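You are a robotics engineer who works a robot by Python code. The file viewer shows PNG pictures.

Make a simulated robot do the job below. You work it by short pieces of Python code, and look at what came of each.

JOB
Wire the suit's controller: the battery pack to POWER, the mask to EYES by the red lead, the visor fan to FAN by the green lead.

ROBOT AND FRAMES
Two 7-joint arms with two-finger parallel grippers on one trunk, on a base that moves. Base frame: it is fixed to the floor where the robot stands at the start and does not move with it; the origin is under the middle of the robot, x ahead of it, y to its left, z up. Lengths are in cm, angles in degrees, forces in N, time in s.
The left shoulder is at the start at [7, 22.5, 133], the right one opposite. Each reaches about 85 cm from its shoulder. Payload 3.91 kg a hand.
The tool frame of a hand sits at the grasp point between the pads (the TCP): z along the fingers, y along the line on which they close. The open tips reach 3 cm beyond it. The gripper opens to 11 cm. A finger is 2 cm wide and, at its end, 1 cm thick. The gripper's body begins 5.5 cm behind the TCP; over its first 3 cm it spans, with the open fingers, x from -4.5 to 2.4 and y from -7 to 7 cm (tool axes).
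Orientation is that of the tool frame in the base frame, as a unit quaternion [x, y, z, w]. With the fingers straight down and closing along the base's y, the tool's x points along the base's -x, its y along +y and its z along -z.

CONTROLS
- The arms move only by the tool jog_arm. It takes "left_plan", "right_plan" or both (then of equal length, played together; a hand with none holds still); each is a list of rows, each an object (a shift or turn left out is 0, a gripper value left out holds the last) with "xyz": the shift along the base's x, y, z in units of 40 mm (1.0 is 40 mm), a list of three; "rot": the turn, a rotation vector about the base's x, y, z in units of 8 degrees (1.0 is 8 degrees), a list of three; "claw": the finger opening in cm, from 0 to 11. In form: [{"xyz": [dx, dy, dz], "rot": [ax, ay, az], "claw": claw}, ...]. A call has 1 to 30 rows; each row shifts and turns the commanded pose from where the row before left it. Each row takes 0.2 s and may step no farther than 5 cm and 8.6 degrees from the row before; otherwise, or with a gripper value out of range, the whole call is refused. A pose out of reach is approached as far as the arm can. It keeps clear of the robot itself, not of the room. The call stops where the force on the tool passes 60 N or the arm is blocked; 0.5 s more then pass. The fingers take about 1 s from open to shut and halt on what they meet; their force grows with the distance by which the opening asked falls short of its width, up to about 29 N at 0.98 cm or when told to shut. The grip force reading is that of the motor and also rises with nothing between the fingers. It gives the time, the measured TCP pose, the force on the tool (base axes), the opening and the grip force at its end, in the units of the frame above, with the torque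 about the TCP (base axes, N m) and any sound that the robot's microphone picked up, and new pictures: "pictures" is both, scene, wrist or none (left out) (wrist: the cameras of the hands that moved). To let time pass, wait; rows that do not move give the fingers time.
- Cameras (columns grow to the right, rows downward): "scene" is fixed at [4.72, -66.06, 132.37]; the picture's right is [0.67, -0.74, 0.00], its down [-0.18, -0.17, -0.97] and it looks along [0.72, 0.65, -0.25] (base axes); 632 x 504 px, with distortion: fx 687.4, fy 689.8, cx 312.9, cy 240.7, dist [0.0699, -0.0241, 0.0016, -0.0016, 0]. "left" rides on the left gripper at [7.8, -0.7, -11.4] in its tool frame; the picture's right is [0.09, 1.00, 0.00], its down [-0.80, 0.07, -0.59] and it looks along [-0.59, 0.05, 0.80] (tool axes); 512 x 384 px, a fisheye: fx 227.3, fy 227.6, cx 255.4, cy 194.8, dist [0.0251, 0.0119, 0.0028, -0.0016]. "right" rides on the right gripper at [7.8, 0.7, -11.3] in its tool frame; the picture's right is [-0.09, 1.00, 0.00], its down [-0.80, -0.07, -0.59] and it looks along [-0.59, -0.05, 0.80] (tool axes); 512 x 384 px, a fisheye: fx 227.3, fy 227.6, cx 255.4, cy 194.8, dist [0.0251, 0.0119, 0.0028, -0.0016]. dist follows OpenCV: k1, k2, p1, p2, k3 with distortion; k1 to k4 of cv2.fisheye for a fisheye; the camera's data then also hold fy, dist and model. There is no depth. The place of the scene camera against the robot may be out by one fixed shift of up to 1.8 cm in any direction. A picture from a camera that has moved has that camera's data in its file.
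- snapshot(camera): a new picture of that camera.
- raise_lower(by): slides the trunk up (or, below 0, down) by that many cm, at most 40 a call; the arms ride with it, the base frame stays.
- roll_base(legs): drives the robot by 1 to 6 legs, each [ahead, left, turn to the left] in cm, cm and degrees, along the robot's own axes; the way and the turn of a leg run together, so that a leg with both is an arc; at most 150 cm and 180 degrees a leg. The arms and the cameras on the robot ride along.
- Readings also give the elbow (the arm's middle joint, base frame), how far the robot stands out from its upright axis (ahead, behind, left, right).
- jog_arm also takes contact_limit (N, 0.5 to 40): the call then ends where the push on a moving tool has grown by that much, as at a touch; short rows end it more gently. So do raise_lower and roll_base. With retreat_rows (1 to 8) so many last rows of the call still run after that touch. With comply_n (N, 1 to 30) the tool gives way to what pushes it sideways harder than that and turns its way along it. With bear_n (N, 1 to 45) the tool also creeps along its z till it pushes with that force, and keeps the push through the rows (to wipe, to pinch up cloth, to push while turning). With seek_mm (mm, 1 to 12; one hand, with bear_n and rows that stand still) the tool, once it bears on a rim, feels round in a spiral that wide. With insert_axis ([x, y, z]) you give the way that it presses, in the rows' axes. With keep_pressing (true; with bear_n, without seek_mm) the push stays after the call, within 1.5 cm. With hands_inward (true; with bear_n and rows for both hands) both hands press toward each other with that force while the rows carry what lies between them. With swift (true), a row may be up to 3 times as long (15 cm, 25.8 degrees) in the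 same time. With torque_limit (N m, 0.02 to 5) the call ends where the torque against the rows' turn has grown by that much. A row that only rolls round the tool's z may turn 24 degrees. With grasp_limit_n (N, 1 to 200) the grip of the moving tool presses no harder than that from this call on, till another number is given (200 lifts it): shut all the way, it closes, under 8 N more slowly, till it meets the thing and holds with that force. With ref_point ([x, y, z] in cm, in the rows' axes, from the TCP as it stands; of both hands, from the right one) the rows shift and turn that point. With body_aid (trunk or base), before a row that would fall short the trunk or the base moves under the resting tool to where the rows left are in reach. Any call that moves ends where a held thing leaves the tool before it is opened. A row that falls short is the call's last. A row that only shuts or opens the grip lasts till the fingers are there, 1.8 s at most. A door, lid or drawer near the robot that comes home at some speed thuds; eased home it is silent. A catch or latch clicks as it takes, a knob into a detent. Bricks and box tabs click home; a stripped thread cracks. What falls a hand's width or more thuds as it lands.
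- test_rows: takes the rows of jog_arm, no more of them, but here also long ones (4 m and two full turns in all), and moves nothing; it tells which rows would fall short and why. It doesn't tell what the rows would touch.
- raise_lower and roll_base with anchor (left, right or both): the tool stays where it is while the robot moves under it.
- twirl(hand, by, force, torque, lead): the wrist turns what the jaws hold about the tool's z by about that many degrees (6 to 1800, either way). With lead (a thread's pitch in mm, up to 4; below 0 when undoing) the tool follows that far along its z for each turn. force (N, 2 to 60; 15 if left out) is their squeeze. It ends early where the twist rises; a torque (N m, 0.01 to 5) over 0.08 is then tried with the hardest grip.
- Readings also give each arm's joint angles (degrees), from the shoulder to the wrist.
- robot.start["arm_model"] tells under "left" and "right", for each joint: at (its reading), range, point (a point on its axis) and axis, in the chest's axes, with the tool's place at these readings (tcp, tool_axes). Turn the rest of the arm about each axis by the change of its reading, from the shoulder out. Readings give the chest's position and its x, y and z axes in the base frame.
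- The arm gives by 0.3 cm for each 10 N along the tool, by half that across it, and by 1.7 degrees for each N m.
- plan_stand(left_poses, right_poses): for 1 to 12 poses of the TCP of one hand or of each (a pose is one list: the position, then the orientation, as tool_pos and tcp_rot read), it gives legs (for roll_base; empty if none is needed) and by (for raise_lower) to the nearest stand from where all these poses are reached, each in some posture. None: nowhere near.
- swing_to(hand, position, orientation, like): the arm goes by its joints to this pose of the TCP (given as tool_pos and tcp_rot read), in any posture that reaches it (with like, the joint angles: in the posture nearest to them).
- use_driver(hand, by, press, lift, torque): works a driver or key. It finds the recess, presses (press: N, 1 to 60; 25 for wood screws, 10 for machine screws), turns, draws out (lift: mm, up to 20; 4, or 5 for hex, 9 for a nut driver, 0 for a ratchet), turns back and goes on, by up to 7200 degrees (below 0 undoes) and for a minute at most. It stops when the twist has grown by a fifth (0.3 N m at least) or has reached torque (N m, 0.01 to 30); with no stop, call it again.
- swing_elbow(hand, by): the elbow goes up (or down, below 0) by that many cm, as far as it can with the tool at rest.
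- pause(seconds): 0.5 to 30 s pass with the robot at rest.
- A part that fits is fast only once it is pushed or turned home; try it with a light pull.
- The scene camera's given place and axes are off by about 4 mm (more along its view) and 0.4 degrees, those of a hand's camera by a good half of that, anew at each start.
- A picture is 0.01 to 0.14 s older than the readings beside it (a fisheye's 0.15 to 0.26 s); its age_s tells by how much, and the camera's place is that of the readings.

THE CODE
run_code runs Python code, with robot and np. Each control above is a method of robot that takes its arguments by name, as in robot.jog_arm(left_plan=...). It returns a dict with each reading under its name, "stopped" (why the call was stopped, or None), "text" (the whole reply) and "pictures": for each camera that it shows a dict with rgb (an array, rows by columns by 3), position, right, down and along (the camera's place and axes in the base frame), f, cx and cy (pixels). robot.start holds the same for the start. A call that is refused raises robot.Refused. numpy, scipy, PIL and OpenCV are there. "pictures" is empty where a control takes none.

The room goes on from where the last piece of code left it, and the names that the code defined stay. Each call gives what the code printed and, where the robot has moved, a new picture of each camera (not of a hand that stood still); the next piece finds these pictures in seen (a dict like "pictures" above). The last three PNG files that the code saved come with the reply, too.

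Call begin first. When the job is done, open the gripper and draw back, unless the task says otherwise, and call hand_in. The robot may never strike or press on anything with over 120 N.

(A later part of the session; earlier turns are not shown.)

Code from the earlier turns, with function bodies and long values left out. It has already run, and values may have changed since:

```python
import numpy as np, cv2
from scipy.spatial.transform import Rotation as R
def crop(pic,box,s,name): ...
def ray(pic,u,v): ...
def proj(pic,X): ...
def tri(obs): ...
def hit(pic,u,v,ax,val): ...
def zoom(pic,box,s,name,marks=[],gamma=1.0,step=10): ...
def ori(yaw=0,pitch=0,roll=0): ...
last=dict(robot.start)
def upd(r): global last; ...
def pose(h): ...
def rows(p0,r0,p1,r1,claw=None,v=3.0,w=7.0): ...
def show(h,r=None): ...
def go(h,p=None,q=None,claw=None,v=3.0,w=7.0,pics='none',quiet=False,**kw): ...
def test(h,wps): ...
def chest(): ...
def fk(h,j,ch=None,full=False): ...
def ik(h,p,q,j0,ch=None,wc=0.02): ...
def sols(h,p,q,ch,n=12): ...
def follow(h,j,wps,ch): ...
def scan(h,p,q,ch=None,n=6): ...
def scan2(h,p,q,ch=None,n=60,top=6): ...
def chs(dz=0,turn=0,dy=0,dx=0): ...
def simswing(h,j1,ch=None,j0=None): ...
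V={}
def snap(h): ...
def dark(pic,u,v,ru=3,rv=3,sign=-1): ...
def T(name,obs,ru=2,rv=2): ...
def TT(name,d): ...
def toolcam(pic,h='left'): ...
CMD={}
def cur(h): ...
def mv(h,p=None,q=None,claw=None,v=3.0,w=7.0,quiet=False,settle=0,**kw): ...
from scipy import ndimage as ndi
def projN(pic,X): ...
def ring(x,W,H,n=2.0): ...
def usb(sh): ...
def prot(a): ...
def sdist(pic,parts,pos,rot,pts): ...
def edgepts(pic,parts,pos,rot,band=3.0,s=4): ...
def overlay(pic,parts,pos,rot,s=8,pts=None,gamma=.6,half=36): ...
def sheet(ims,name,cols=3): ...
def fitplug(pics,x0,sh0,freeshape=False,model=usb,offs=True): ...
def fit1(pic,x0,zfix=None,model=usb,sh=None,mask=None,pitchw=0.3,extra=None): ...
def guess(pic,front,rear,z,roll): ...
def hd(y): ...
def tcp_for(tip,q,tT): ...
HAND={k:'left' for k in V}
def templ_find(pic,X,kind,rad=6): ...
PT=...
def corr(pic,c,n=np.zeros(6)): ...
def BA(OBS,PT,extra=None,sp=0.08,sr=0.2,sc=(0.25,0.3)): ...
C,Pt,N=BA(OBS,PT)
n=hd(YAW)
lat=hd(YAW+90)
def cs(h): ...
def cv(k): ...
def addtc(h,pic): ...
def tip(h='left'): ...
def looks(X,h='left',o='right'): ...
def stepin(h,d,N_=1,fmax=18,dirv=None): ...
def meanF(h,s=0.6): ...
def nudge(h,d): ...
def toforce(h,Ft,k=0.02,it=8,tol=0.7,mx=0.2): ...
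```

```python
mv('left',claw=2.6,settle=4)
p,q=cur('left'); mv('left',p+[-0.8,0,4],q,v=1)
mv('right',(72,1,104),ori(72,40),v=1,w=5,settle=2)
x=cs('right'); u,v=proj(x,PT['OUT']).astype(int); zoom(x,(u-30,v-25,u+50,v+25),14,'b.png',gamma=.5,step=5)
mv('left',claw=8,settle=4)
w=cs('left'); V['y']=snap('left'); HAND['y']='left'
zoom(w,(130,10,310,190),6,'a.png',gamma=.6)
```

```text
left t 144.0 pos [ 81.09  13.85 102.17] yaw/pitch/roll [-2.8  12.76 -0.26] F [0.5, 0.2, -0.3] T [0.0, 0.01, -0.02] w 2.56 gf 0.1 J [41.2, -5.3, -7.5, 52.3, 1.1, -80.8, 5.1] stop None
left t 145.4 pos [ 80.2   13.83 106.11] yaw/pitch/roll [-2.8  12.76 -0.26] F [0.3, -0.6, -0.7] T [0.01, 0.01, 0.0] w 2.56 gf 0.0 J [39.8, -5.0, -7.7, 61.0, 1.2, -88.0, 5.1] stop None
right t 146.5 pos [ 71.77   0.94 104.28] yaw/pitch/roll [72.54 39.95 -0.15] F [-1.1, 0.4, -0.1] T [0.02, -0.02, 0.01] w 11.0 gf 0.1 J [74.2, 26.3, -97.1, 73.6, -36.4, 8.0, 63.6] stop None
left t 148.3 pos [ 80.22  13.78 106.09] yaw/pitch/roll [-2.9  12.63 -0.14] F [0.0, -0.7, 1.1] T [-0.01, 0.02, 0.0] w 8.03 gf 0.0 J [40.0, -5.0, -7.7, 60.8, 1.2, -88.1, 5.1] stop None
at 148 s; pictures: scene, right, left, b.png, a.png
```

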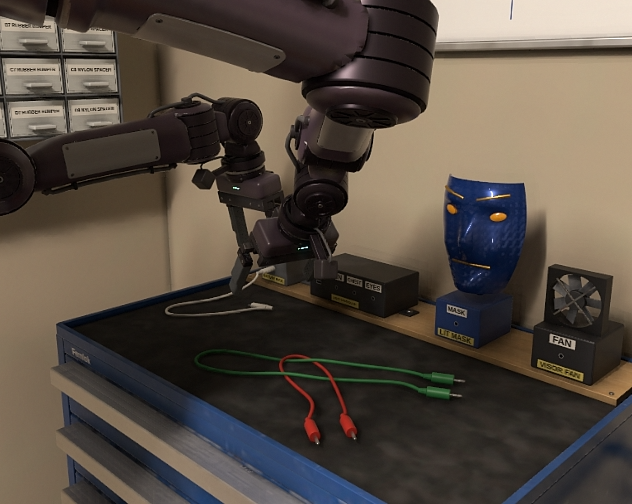

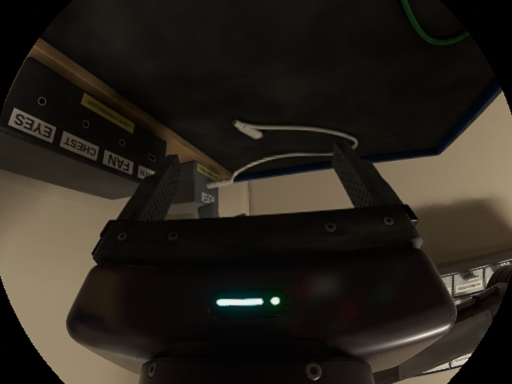

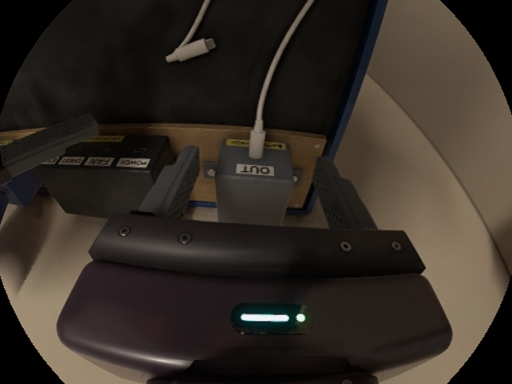

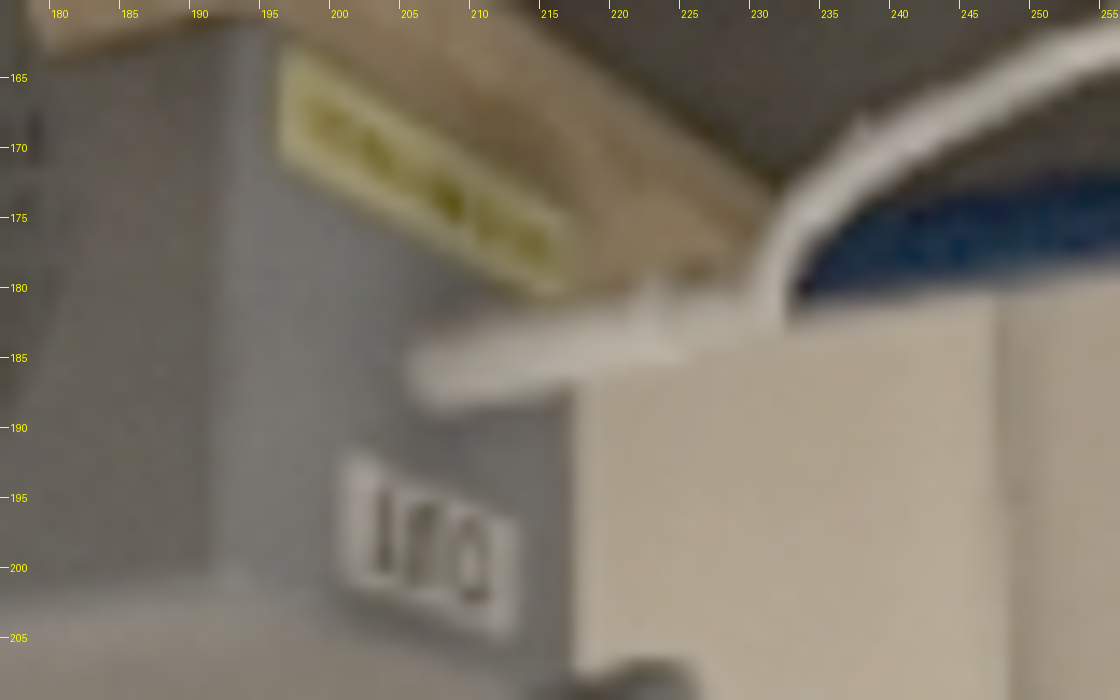

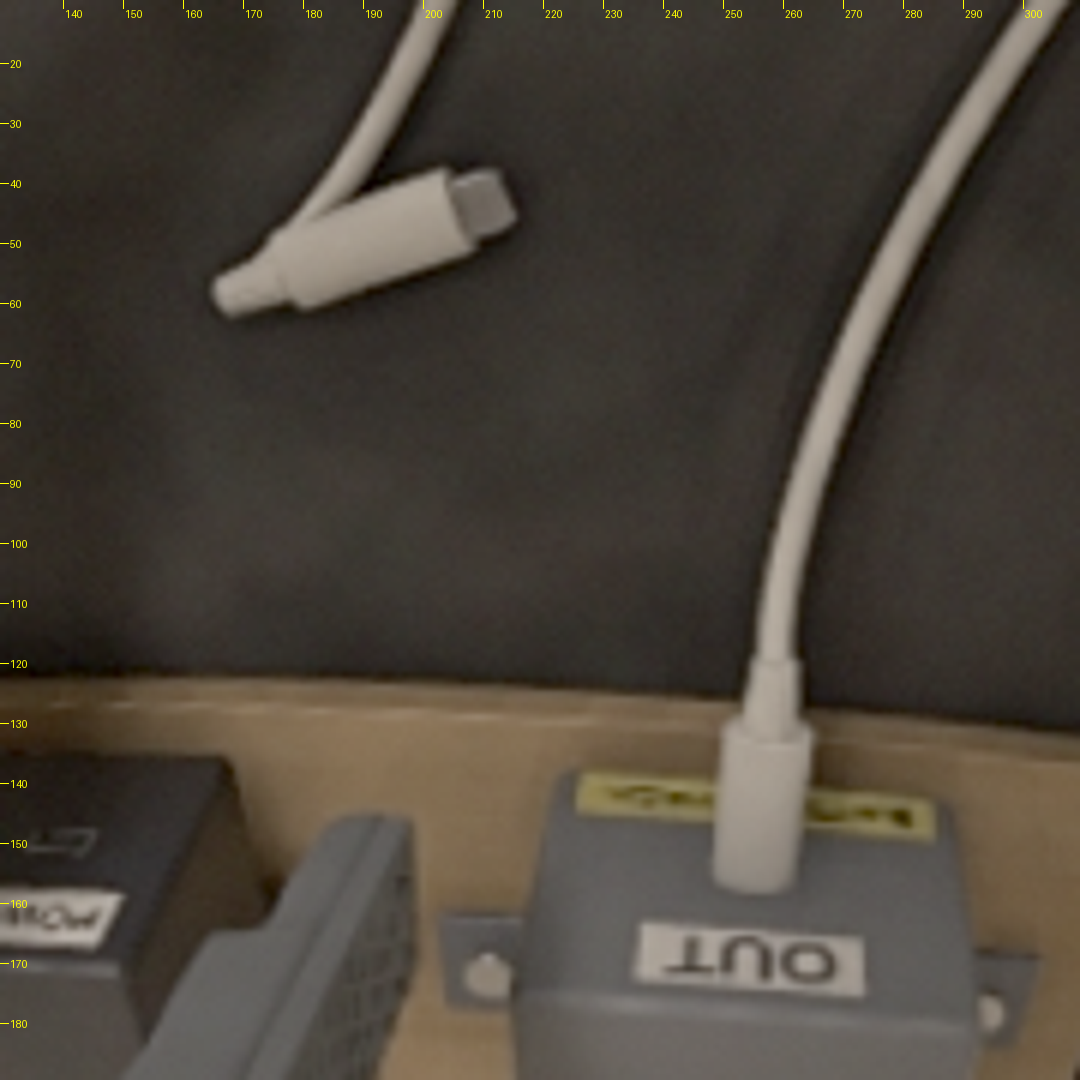

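```python
mv('right',(64,-16,112),ori(40,25),v=2,w=6)
xA,im=fit1(w,guess(w,(206,44.5),(177,55),96.45,0)); im.save('b.png')
for uv in ((168,58),(185,42),(201,2)): print(hit(w,*uv,2,96.3))
t=test('left',[((73,9,106),ori(50,8)),((71,8,103),ori(xA[3],4)),((71,8,99),ori(xA[3],4))])
```

```text
right t 151.4 pos [ 63.6  -15.97 112.2 ] yaw/pitch/roll [40.45 25.02 -0.24] F [0.7, 0.0, 0.3] T [0.02, 0.03, -0.03] w 11.0 gf 0.0 J [84.7, 56.3, -93.7, 111.1, -58.7, -11.5, 100.4] stop None
fit [ 74.52   9.39  96.45 106.26   1.14   4.16] med 0.18 275
[75.5   5.94 96.3 ]
[74.24  7.61 96.3 ]
[71.08  9.13 96.3 ]
7 every row is in reach
at 151 s; pictures: scene, right, b.png
```

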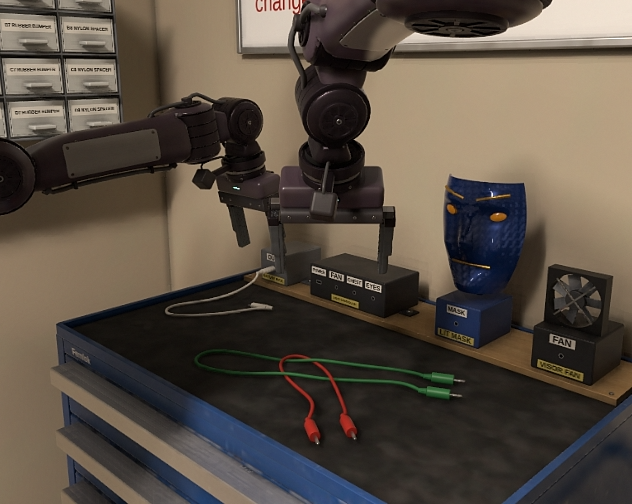

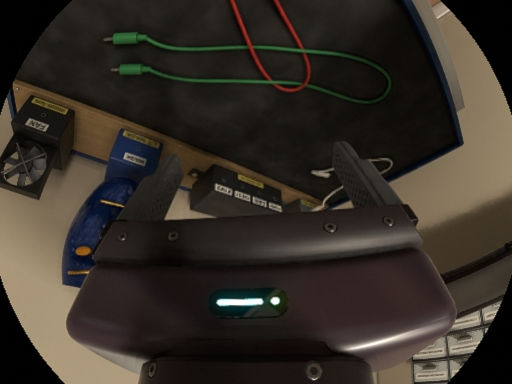

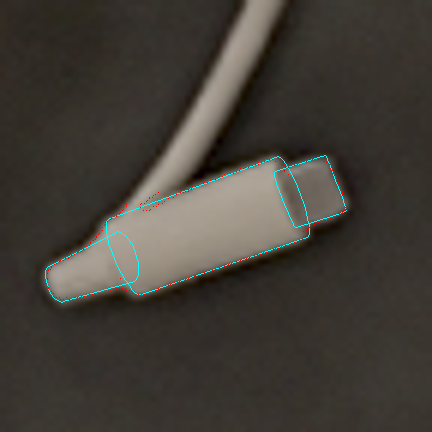

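```python
mv('left',(71.5,9.0,105),ori(-15,3),claw=6,v=2,settle=3)
w=cs('left'); zoom(w,(140,0,400,190),4,'a.png',[[70.5,9.35,96.3]],gamma=.6)
```

```text
left t 154.3 pos [ 71.15   9.06 105.  ] yaw/pitch/roll [-15.28   3.1    0.18] F [0.6, -0.4, 0.3] T [-0.03, -0.01, -0.01] w 6.02 gf 0.1 J [33.3, -11.9, 3.2, 68.3, -53.8, -103.9, 40.8] stop None
at 154 s; pictures: scene, left, a.png
```

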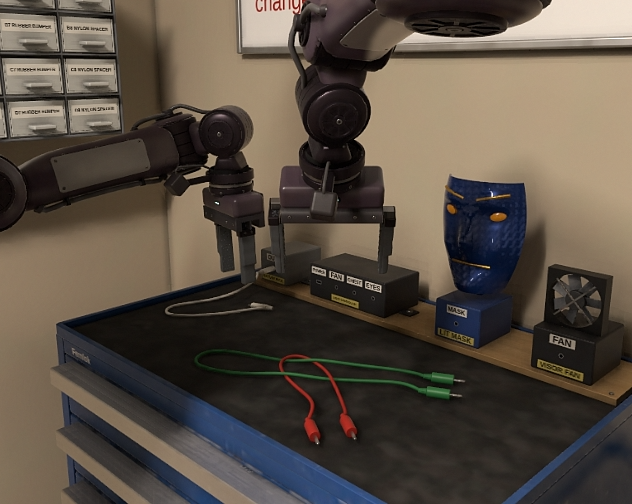

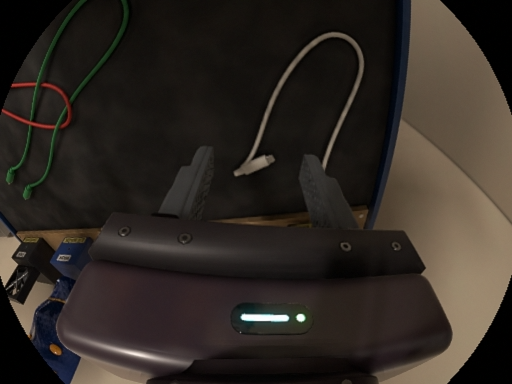

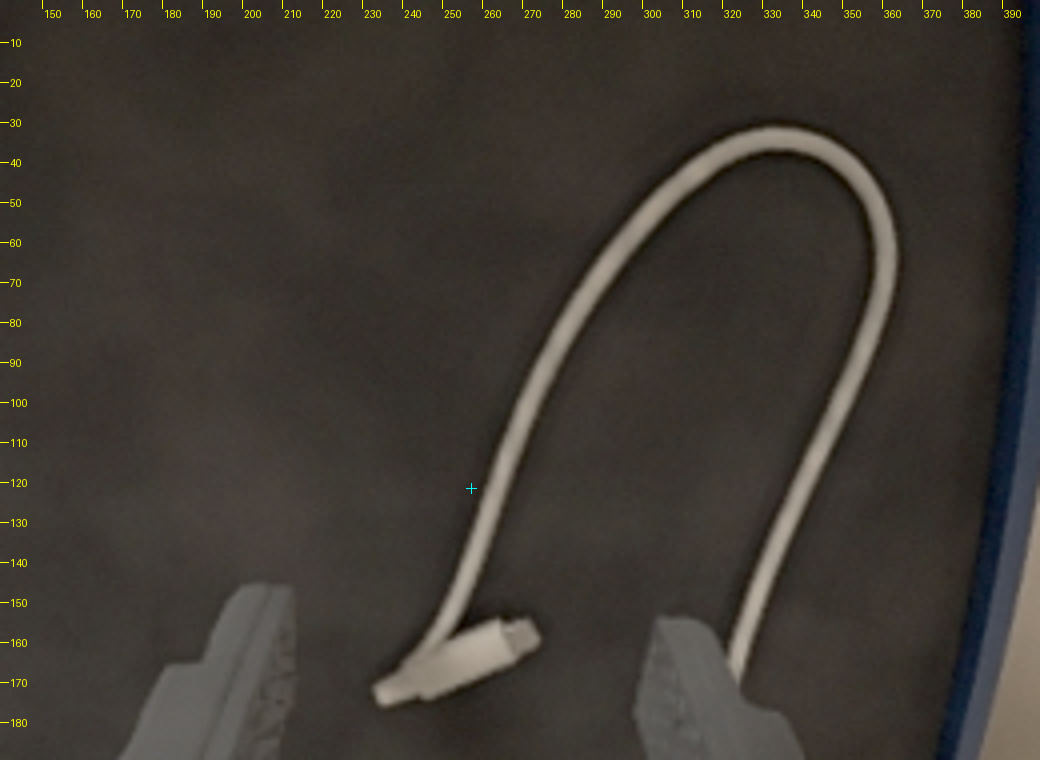

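```python
c=hit(w,262.3,122,2,96.25); print(c)
mv('left',[c[0],c[1],102],ori(-20,0),claw=1.5,settle=5)
r=mv('left',[c[0],c[1],99.12],ori(-20,0),v=0.3,contact_limit=3)
if not r['stopped']:
    r=mv('left',[69.6,3.0,99.12],ori(5,0),v=0.4,w=2,contact_limit=5)
w=cs('left'); zoom(w,(140,0,400,220),4,'a.png',gamma=.6)
```

```text
[70.63  9.77 96.25]
left t 155.8 pos [ 70.48   9.81 101.94] yaw/pitch/roll [-20.15  -0.36   0.05] F [-0.4, 0.4, 0.3] T [-0.03, -0.02, -0.04] w 1.49 gf 0.1 J [33.6, -9.9, 2.3, 63.2, -54.6, -102.0, 37.3] stop None
left t 158.8 pos [70.47  9.73 99.15] yaw/pitch/roll [-20.15  -0.36   0.05] F [0.1, -0.4, -0.2] T [0.0, -0.01, 0.02] w 1.49 gf 0.0 J [34.4, -6.5, -2.4, 58.1, -55.4, -95.1, 40.7] stop None
left t 162.9 pos [69.46  2.82 99.19] yaw/pitch/roll [ 4.81 -0.22  0.12] F [0.5, -0.6, 0.2] T [0.01, 0.01, -0.03] w 1.5 gf 0.0 J [32.8, -10.8, -11.5, 59.2, -38.5, -94.4, 58.8] stop None
at 163 s; pictures: scene, left, a.png
```

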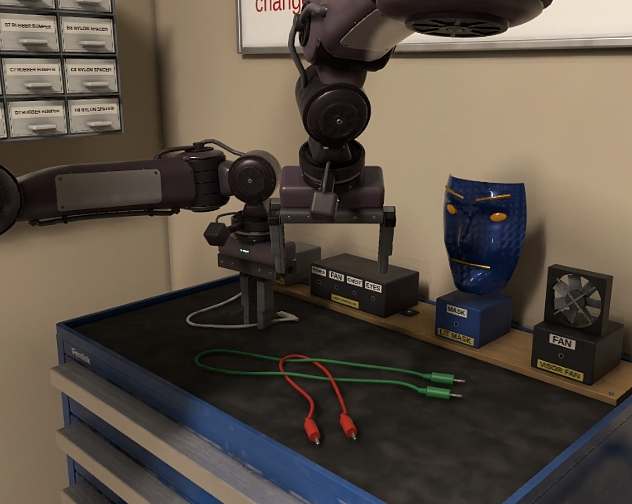

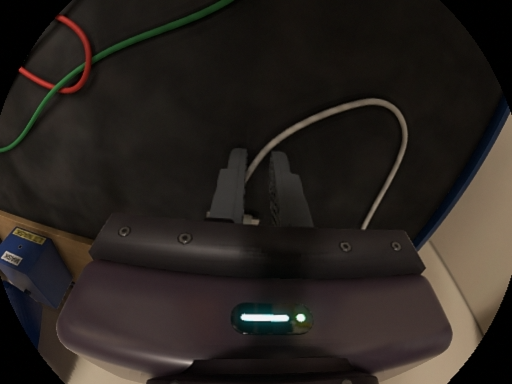

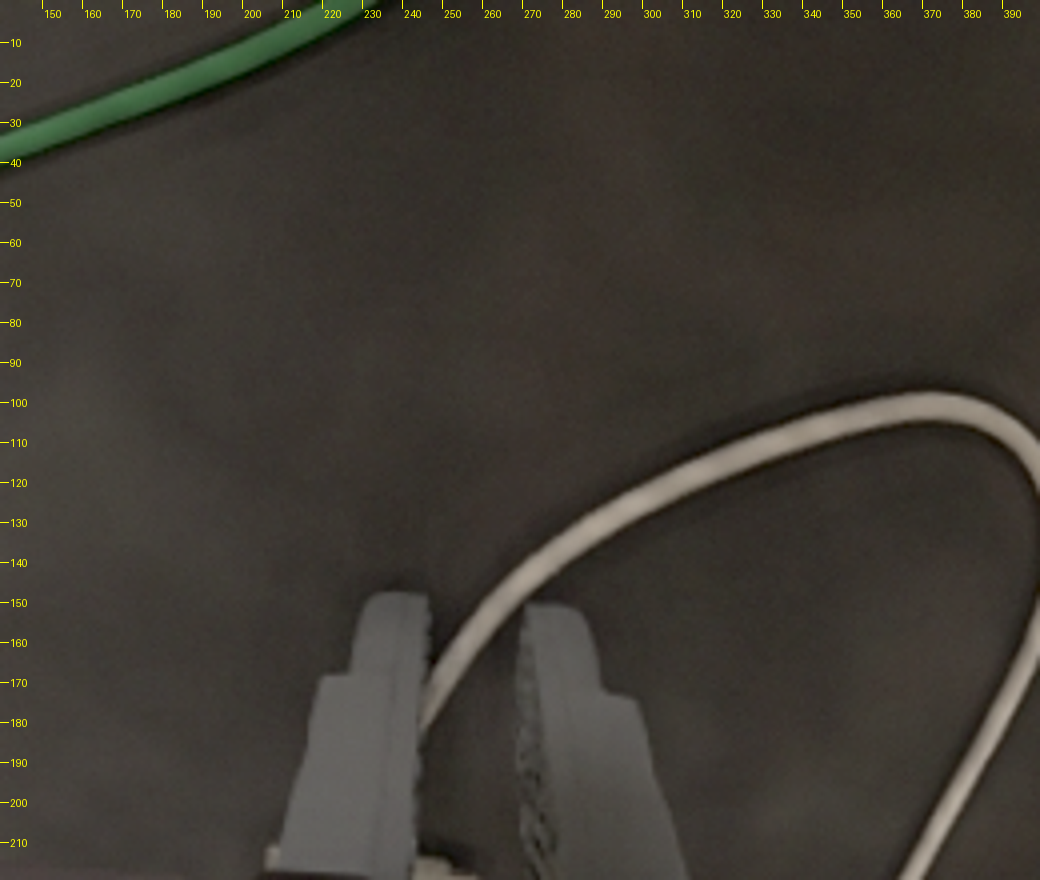

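```python
mv('left',claw=2.2,settle=2)
mv('left',[69.6,3,102],v=1)
mv('left',[75,3,104],ori(10,8),claw=7,settle=4)
w=cs('left'); zoom(w,(180,60,360,220),6,'a.png',gamma=.6)
```

```text
left t 163.9 pos [69.48  2.86 99.19] yaw/pitch/roll [ 4.81 -0.22  0.12] F [0.5, -0.3, -0.6] T [-0.01, 0.01, -0.03] w 2.22 gf 0.1 J [32.9, -10.8, -11.5, 59.1, -38.5, -94.4, 58.8] stop None
left t 165.4 pos [ 69.46   2.82 102.01] yaw/pitch/roll [ 4.93 -0.34  0.13] F [-0.1, 0.4, 0.0] T [-0.03, -0.02, -0.01] w 2.22 gf 0.1 J [35.9, -13.3, -4.8, 58.0, -56.4, -99.6, 72.5] stop None
left t 166.6 pos [ 74.85   2.96 104.03] yaw/pitch/roll [ 9.89  8.06 -0.01] F [-0.4, -0.1, 1.0] T [-0.02, -0.01, 0.05] w 7.04 gf 0.1 J [43.1, -8.5, -15.0, 53.4, -48.0, -89.2, 74.8] stop None
at 167 s; pictures: scene, left, a.png
```

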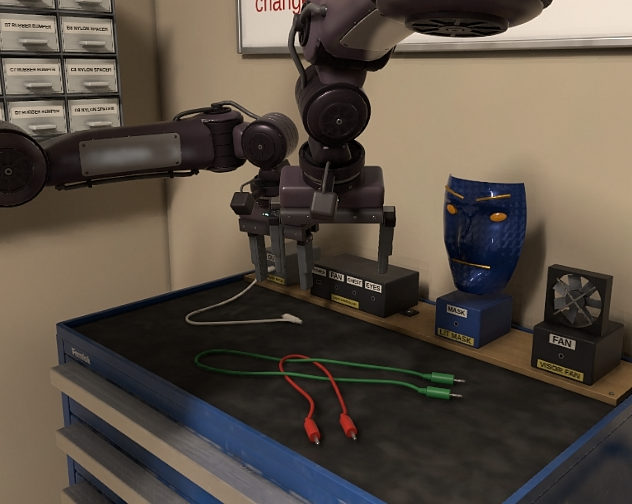

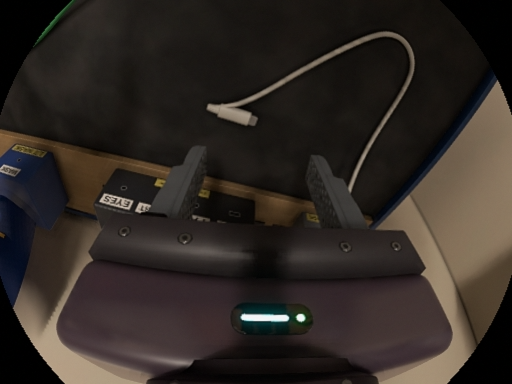

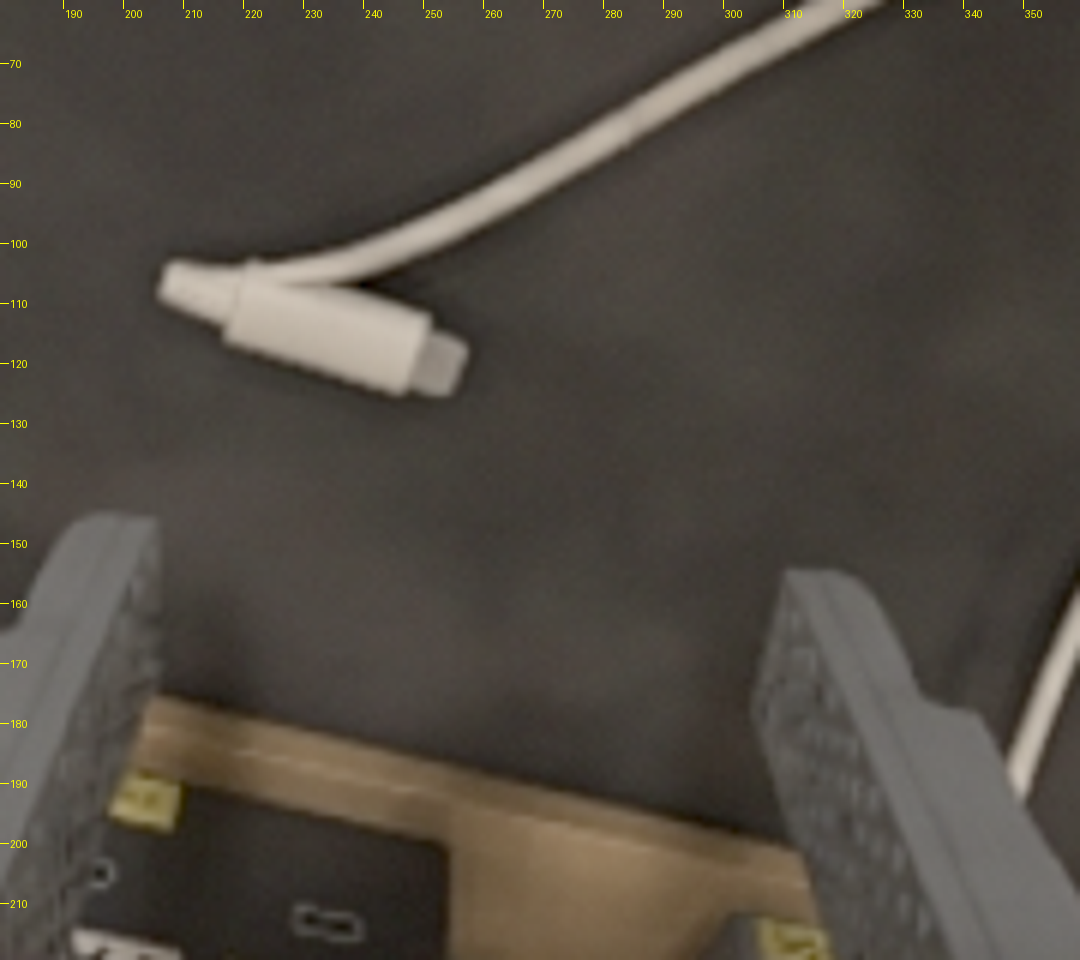

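```python
xA,im=fit1(w,guess(w,(248,118),(219.5,110),96.4,0))
c=xA[:3]-1.35*hd(xA[3]); print(c)
mv('left',[c[0],c[1],102],ori(60,0),claw=0,settle=5)
r=mv('left',[c[0],c[1],99.2],ori(60,0),v=0.2,contact_limit=2)
if r['stopped']:
    p,q=pose('left')
    r=mv('left',p,R.from_euler('z',-75,degrees=True)*q,w=4,bear_n=2.5)
    p,q=pose('left'); mv('left',p+[0,0,2],q,v=0.7); mv('left',claw=6,settle=4)
w=cs('left'); zoom(w,(180,60,360,220),6,'a.png',gamma=.6)
```

```text
fit [74.43  2.2  96.4  86.5   4.17 -3.69] med 0.22 273
[74.35  0.86 96.4 ]
left t 169.3 pos [ 74.1    0.88 101.97] yaw/pitch/roll [59.84 -0.13  0.47] F [-0.8, 0.1, -0.2] T [-0.01, -0.01, 0.02] w 0.02 gf 22.3 J [43.5, -13.9, -13.1, 46.6, -20.0, -92.2, 98.7] stop None
left t 172.4 pos [74.24  0.82 99.74] yaw/pitch/roll [59.9  -0.03  0.41] F [-1.1, 0.1, 1.4] T [0.09, 0.02, 0.02] w 0.02 gf 22.8 J [44.3, -13.6, -14.4, 42.1, -18.6, -88.1, 98.0] stop stopped in row 13 (left hand): the force on the tool changed by as much as was asked; the commanded pose now lies on the row's line, as far along as the tool got
   >> stopped in row 13 (left hand): the force on the tool changed by as much as was asked; the commanded pose now lies on the row's line, as far along as the tool got
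left t 176.8 pos [74.24  0.84 99.73] yaw/pitch/roll [-15.51   0.1    0.13] F [0.1, -0.2, 2.0] T [0.0, 0.0, -0.03] w 0.02 gf 22.4 J [52.8, -11.0, -17.7, 30.2, -47.8, -79.8, 51.1] stop None
left t 177.9 pos [ 74.24   0.72 101.64] yaw/pitch/roll [-15.4  -0.    0. ] F [0.0, 0.5, -0.7] T [0.02, 0.03, 0.02] w 0.02 gf 22.4 J [52.2, -11.4, -14.3, 33.8, -51.8, -84.2, 53.8] stop None
left t 180.4 pos [ 74.22   0.72 101.77] yaw/pitch/roll [-15.4   -0.03   0.23] F [-0.4, -0.2, -0.2] T [0.03, -0.01, 0.01] w 5.97 gf 0.0 J [52.5, -11.5, -14.3, 33.4, -51.6, -84.5, 53.7] stop None
at 180 s; pictures: scene, left, a.png
```

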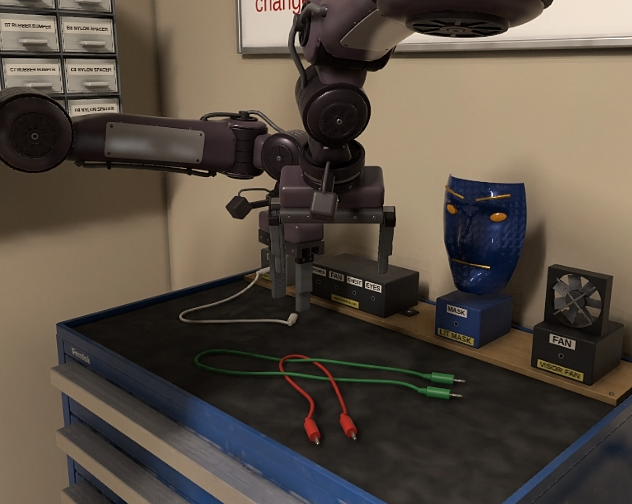

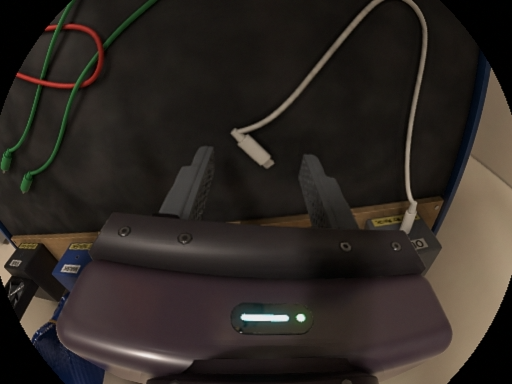

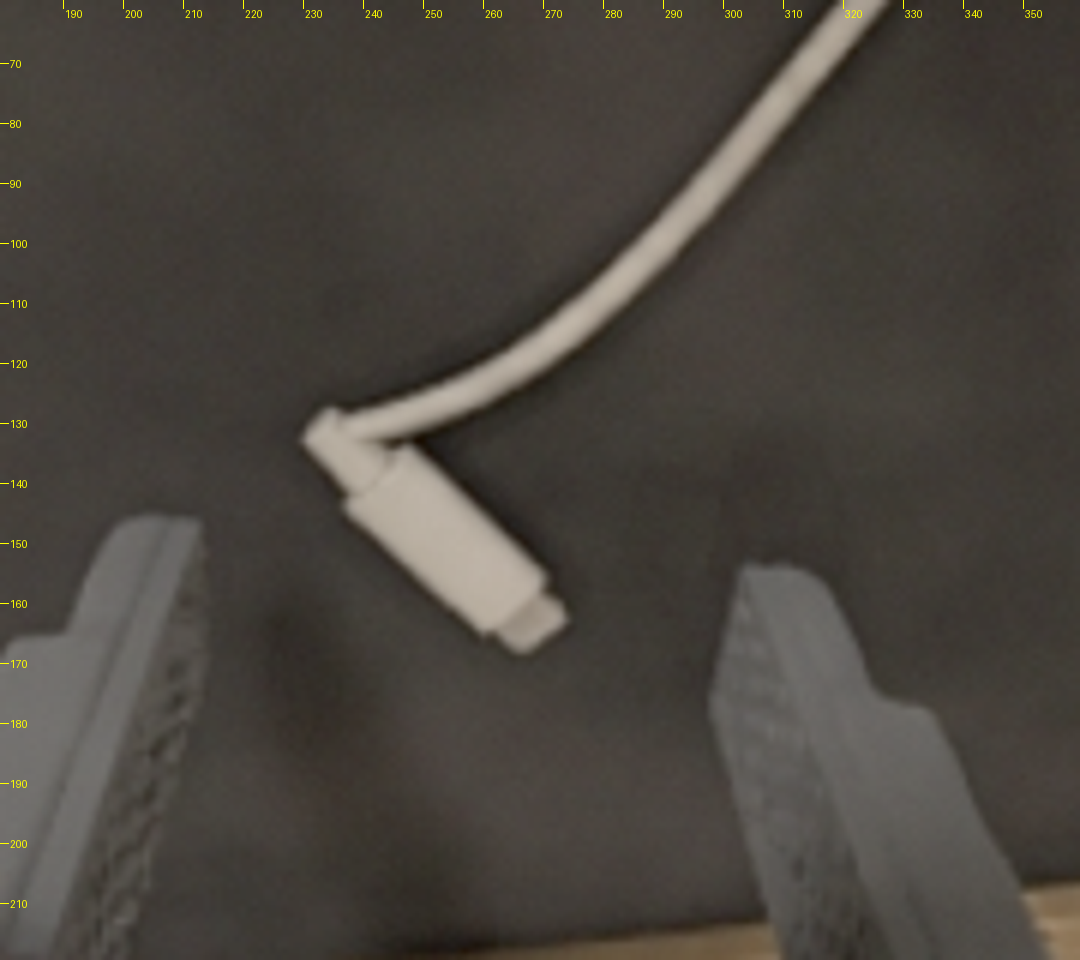

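```python
xA,im=fit1(w,guess(w,(264.5,159.5),(242.5,139),96.4,0))
c=xA[:3]-1.35*hd(xA[3]); print(c)
mv('left',[c[0]+0.1,c[1],101.3],ori(35,0),claw=0,settle=5)
r=mv('left',[c[0]+0.1,c[1],99.2],ori(35,0),v=0.2,contact_limit=2)
if r['stopped']:
    p,q=pose('left')
    r=mv('left',p,R.from_euler('z',-35,degrees=True)*q,w=4,bear_n=2.5)
    p,q=pose('left'); mv('left',p+[0,0,1.5],q,v=0.7); mv('left',p+[0,0,1.5],ori(0,8),claw=5,settle=4)
w=cs('left'); zoom(w,(200,90,330,200),8,'a.png',gamma=.6)
```

```text
fit [75.52  1.29 96.36 36.65  9.49 -1.76] med 0.19 338
[74.44  0.48 96.36]
left t 183.1 pos [ 74.47   0.44 101.36] yaw/pitch/roll [34.8  -0.47  0.03] F [0.0, -0.6, -1.1] T [-0.03, 0.01, -0.01] w 0.0 gf 22.6 J [46.5, -13.6, -12.7, 41.2, -28.4, -89.2, 81.7] stop None
left t 185.6 pos [74.66  0.46 99.87] yaw/pitch/roll [34.8  -0.47  0.03] F [0.1, 1.5, 0.1] T [0.01, -0.02, -0.02] w 0.0 gf 22.3 J [47.4, -13.4, -14.2, 37.3, -26.7, -85.8, 80.8] stop stopped in row 10 (left hand): the force on the tool changed by as much as was asked; the commanded pose now lies on the row's line, as far along as the tool got
   >> stopped in row 10 (left hand): the force on the tool changed by as much as was asked; the commanded pose now lies on the row's line, as far along as the tool got
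left t 187.8 pos [74.51  0.4  99.74] yaw/pitch/roll [ 0.34 -0.   -0.11] F [0.0, 0.8, 2.4] T [0.02, 0.01, 0.0] w 0.0 gf 22.8 J [51.3, -12.1, -16.0, 31.9, -40.4, -81.9, 59.6] stop None
left t 188.7 pos [ 74.58   0.42 101.33] yaw/pitch/roll [ 0.34 -0.   -0.11] F [0.7, -0.1, 0.3] T [0.0, 0.0, 0.0] w 0.0 gf 21.9 J [50.5, -12.2, -13.8, 35.4, -42.9, -85.3, 61.1] stop None
left t 190.6 pos [ 74.63   0.42 101.1 ] yaw/pitch/roll [-0.    7.57  0.  ] F [-0.3, -0.5, -0.2] T [0.02, 0.02, 0.01] w 5.03 gf 0.1 J [44.4, -8.9, -20.7, 47.2, -43.6, -82.2, 65.0] stop None
at 191 s; pictures: scene, left, a.png
```

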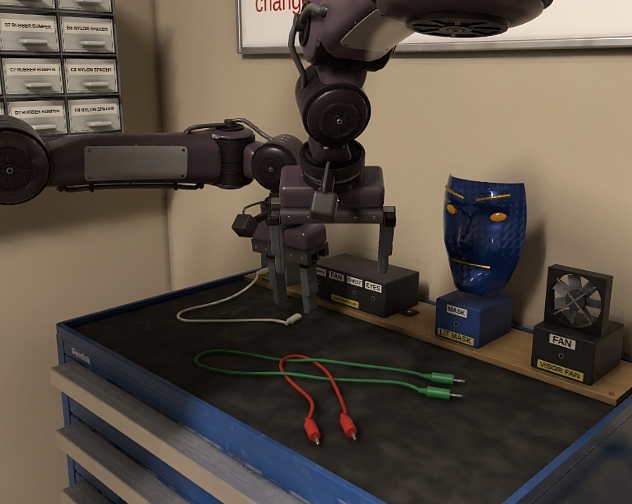

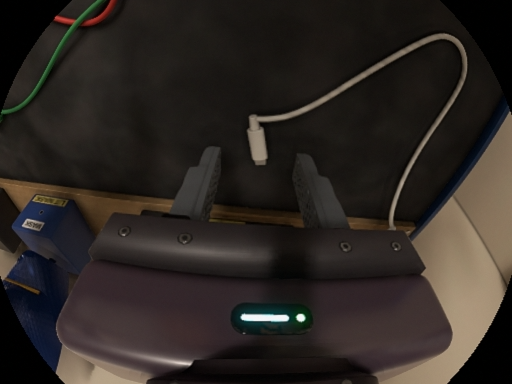

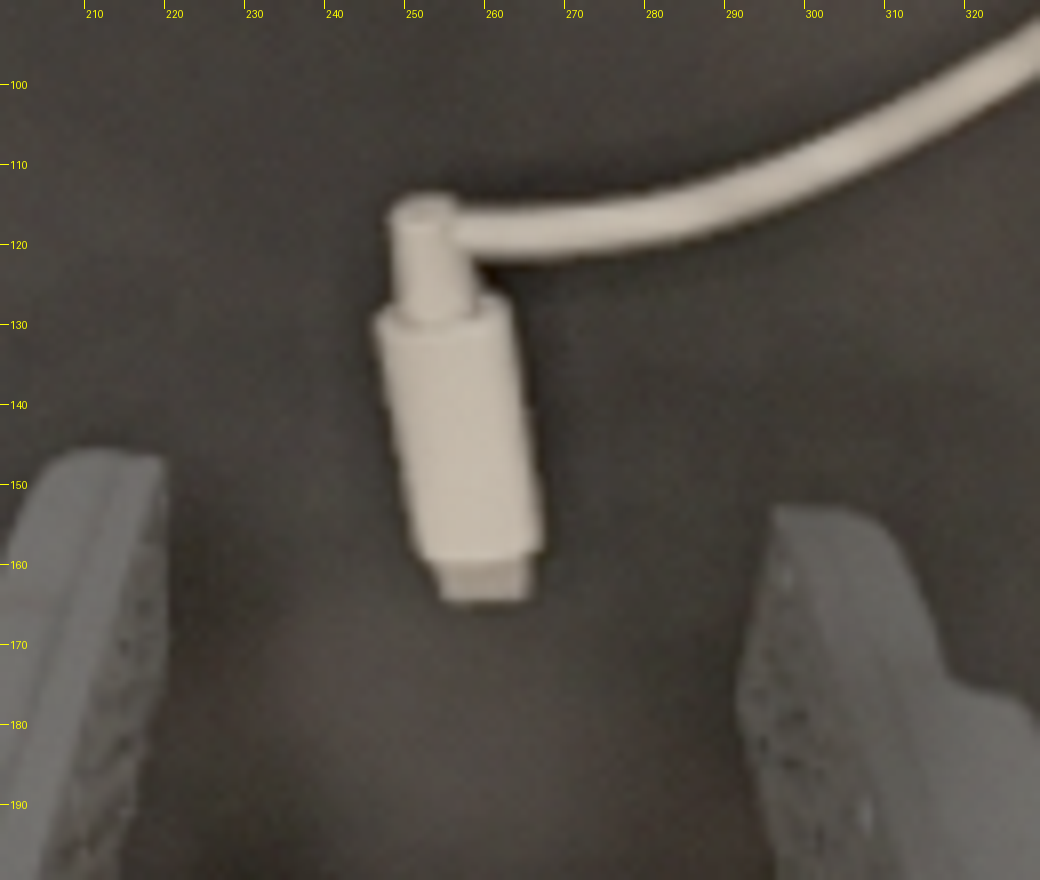

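```python
xA,im=fit1(w,guess(w,(259,157),(254.5,128.5),96.4,0)); im.save('b.png')
qB=ori(xA[3],9); G=np.r_[xA[:2],96.35]-1.42*hd(xA[3])
pB=G-qB.apply([0,0.1,2.6]); pB[2]=99.17; print(pB)
test('left',[(pB,qB),((78,2.8,102.5),ori(-3,9)),((81.2,2.7,102.3),ori(-3,9))])
mv('left',pB+[0,0,1.8],qB,claw=2.4,settle=3)
r=mv('left',pB,qB,v=0.2,contact_limit=2.5,settle=2)
w=cs('left'); zoom(w,(205,115,315,205),9,'a.png',gamma=.6)
```

```text
fit [75.76  0.76 96.39 12.91 -1.79  6.66] med 0.18 262
[74.    0.26 99.17]
3 every row is in reach
left t 191.8 pos [ 74.07   0.29 101.11] yaw/pitch/roll [12.79  8.66  0.07] F [-0.6, 0.4, 0.7] T [-0.01, -0.03, 0.0] w 2.38 gf 0.2 J [41.7, -9.0, -22.4, 51.1, -37.0, -84.6, 72.8] stop None
left t 194.2 pos [74.16  0.15 99.17] yaw/pitch/roll [12.67  8.66  0.08] F [-0.2, -0.4, 0.3] T [-0.03, -0.03, 0.03] w 2.38 gf 0.1 J [42.3, -8.6, -24.8, 47.8, -34.8, -80.9, 72.1] stop None
at 194 s; pictures: scene, left, b.png, a.png
```

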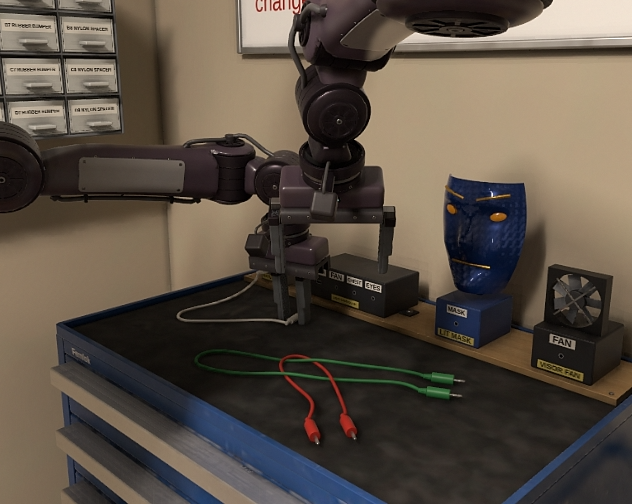

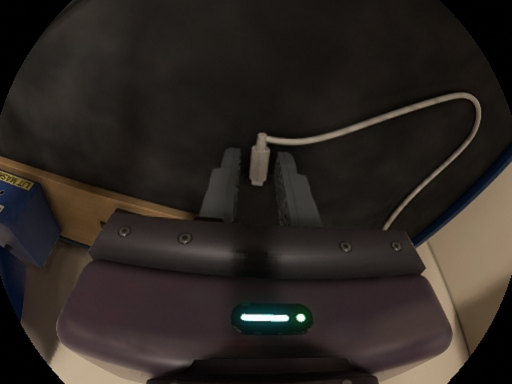

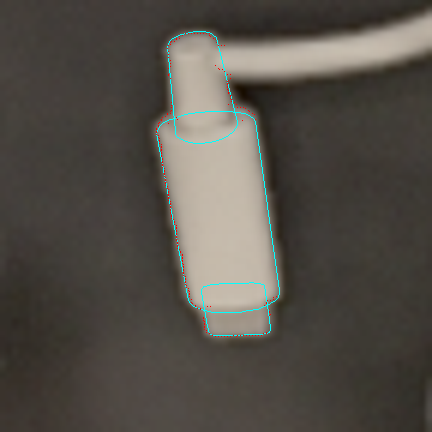

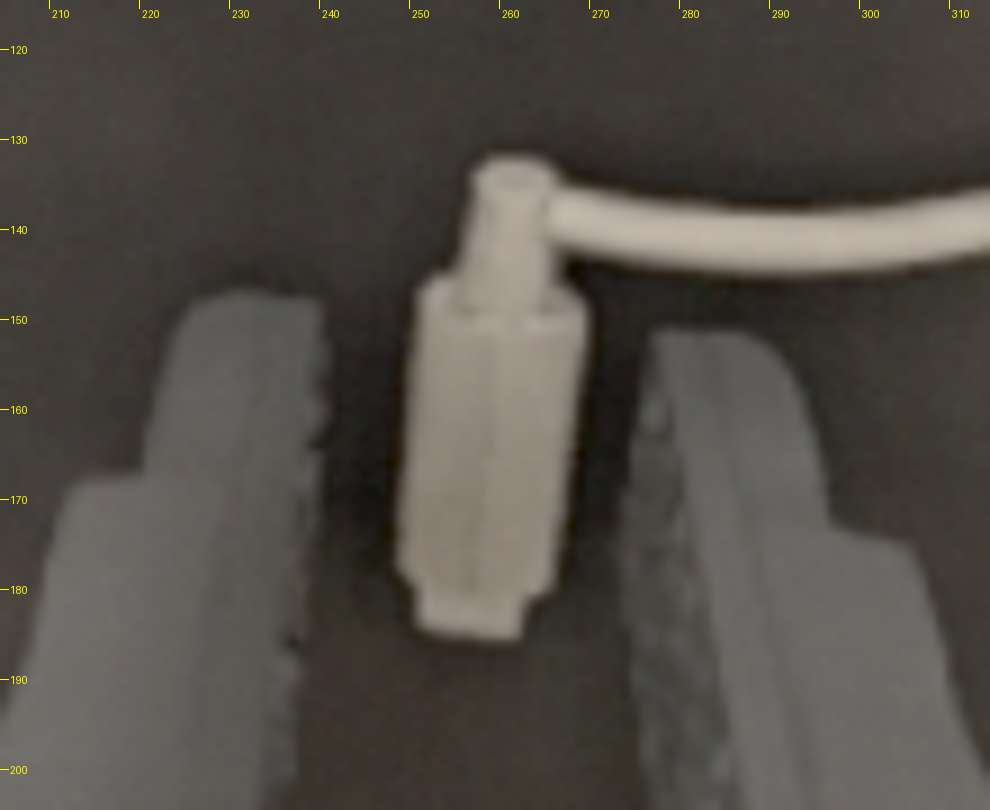

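```python
xA,im=fit1(w,guess(w,(257,178),(260,148),96.4,0))
p,q=cur('left'); mv('left',p-0.2*hd(12.9)+q.apply([0,0.08,0]),q,settle=1)
mv('left',claw=0,settle=3,grasp_limit_n=7)
mv('left',claw=0,settle=4,grasp_limit_n=200)
w0=cs('left')
p,q=cur('left'); mv('left',p+[0,0,3.4],q,v=1)
mv('left',(75.5,3,102.5),ori(-3,9),v=1,w=4,settle=2)
w=cs('left'); zoom(w0,(215,125,305,205),9,'a.png',gamma=.6); zoom(w,(215,125,305,205),9,'b.png',gamma=.6)
```

```text
fit [75.86  0.93 96.42 13.48 -0.07  3.64] med 0.16 275
left t 194.7 pos [73.98  0.26 99.23] yaw/pitch/roll [12.79  8.66  0.07] F [-0.5, -0.1, 0.3] T [0.01, -0.04, -0.02] w 2.38 gf 0.1 J [41.8, -8.5, -24.8, 48.5, -35.0, -81.2, 72.3] stop None
left t 196.7 pos [73.69  0.32 99.14] yaw/pitch/roll [12.79  8.66  0.07] F [0.1, -0.5, 1.4] T [-0.03, 0.0, 0.0] w 1.12 gf 9.6 J [41.7, -8.4, -24.7, 48.7, -35.1, -81.4, 72.3] stop None
left t 197.8 pos [73.66  0.28 99.14] yaw/pitch/roll [12.8   8.68  0.18] F [0.3, 0.3, 1.0] T [0.0, 0.0, 0.01] w 1.06 gf 24.9 J [41.7, -8.5, -24.7, 48.7, -35.1, -81.5, 72.3] stop None
left t 198.9 pos [ 73.81   0.35 102.49] yaw/pitch/roll [12.68  8.56  0.2 ] F [0.1, 0.2, -0.2] T [0.0, -0.01, 0.03] w 1.06 gf 24.7 J [40.9, -9.7, -20.3, 54.2, -37.7, -88.0, 72.3] stop None
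left t 200.5 pos [ 75.58   2.99 102.61] yaw/pitch/roll [-2.86  8.71  0.22] F [-0.4, 0.4, -0.2] T [0.03, 0.01, 0.01] w 1.06 gf 25.4 J [44.7, -6.8, -17.7, 49.3, -48.1, -82.9, 63.1] stop None
at 200 s; pictures: scene, left, a.png, b.png
```

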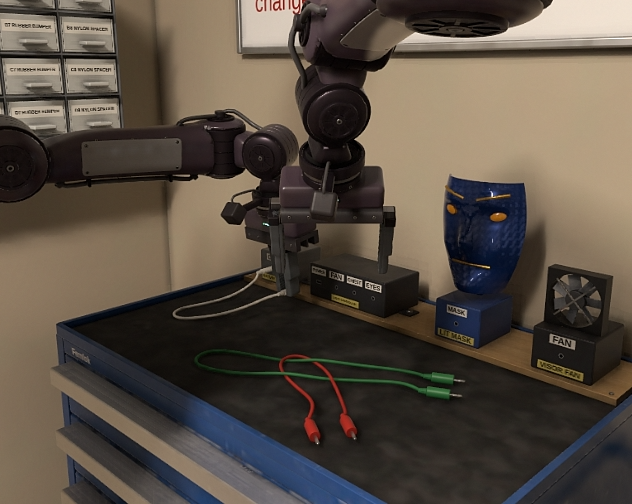

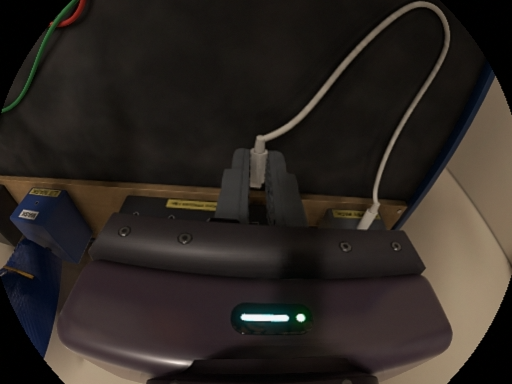

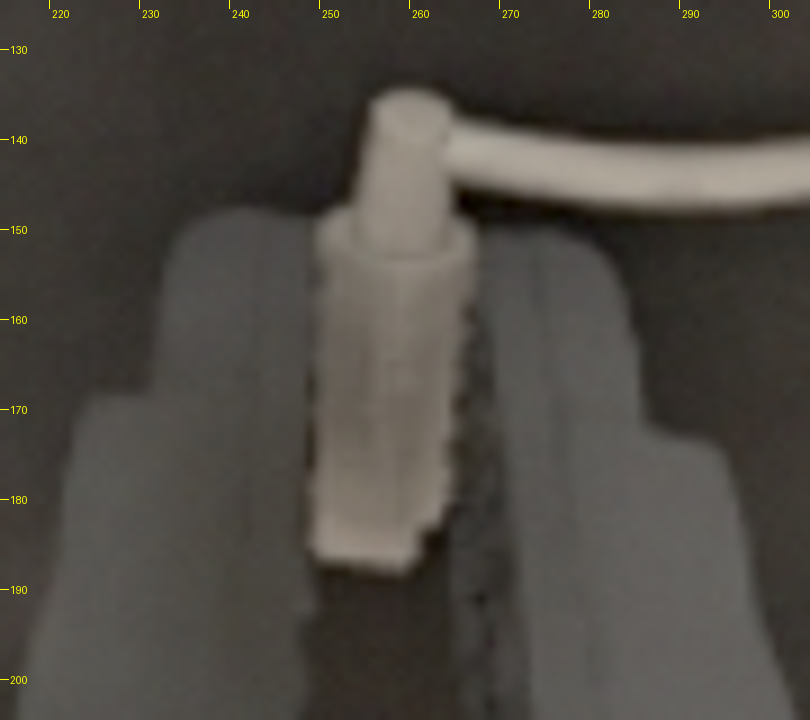

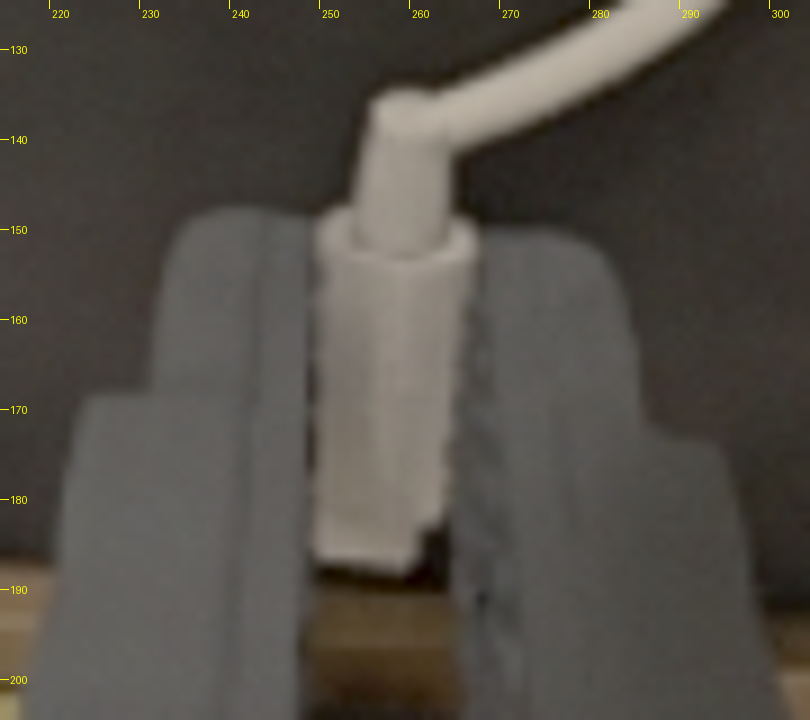

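```python
mv('right',(70,-14,108),ori(80,38),v=2,w=6); mv('right',(71,-8.5,103),ori(85,42),v=1,settle=2)
x=cs('right'); p,q=pose('left'); u,v=proj(x,p+q.apply([0,0,2.8])).astype(int); zoom(x,(u-35,v-22,u+35,v+22),16,'b.png',gamma=.55,step=5)
def avg(h,n_=4):
    ps=[snap(h) for _ in range(n_)]; o=corr(ps[-1],C[h]); o['rgb']=np.mean([np.asarray(p['rgb'],float) for p in ps],0); return o
w=avg('left')
def edge_v(pic,us,v0,v1):
    g=ndi.zoom(np.asarray(pic['rgb'],float)[v0-3:v1+4,:,0],(8,1),order=3,grid_mode=True,mode='nearest'); out=[]
    for u in us:
        d=-np.gradient(g[:,u]); d[:24]=0; d[-24:]=0; i=np.argmax(d); ww=np.clip(d[i-6:i+7]-0.5*d[i],0,None); out.append(v0-3+((ww@np.arange(i-6,i+7))/ww.sum()+.5)/8-.5)
    return np.array(out)
us=np.arange(251,259)
for pic in (w,w0,V['r'],V['t'],V['q']):
    e=edge_v(pic,us,185,190); print(e,np.polyfit(us,e,1)[0])
tl=toolcam(w)
for roll in (0,5):
    a=proj(tl,np.array([-2.2,0.2,3.0])+0.35*np.array([0,np.cos(np.radians(roll)),-np.sin(np.radians(roll))])); b=proj(tl,np.array([-2.2,0.2,3.0])-0.35*np.array([0,np.cos(np.radians(roll)),-np.sin(np.radians(roll))])); print(roll,(a-b)[1]/(a-b)[0])
```

```text
right t 202.3 pos [ 69.62 -14.05 108.27] yaw/pitch/roll [80.43 38.21 -0.38] F [0.0, 0.6, -0.4] T [0.0, 0.0, -0.01] w 11.0 gf 0.0 J [79.9, 46.8, -97.0, 82.6, -46.3, 20.9, 49.2] stop None
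right t 204.3 pos [ 70.71  -8.65 103.28] yaw/pitch/roll [85.49 42.25 -0.43] F [-0.3, 1.1, 0.5] T [0.01, 0.01, -0.02] w 11.0 gf 0.1 J [74.3, 35.8, -99.0, 70.7, -39.8, 25.5, 44.4] stop None
[186.7  186.71 186.73 186.76 186.8  186.91 187.14 187.55] 0.10322547003921473
[186.59 186.63 186.68 186.75 186.73 186.9  187.22 187.32] 0.10297197053758797
[187.8  187.85 187.86 187.87 187.88 187.95 187.91 187.92] 0.016076164091603912
[187.73 187.84 187.86 187.94 187.88 187.97 188.   187.98] 0.033538082144930606
[187.82 187.99 187.83 187.92 187.88 187.94 187.95 188.  ] 0.016451756094953484
0 0.07361124244414423
5 0.12374352016138838
at 204 s; pictures: scene, right, b.png
```

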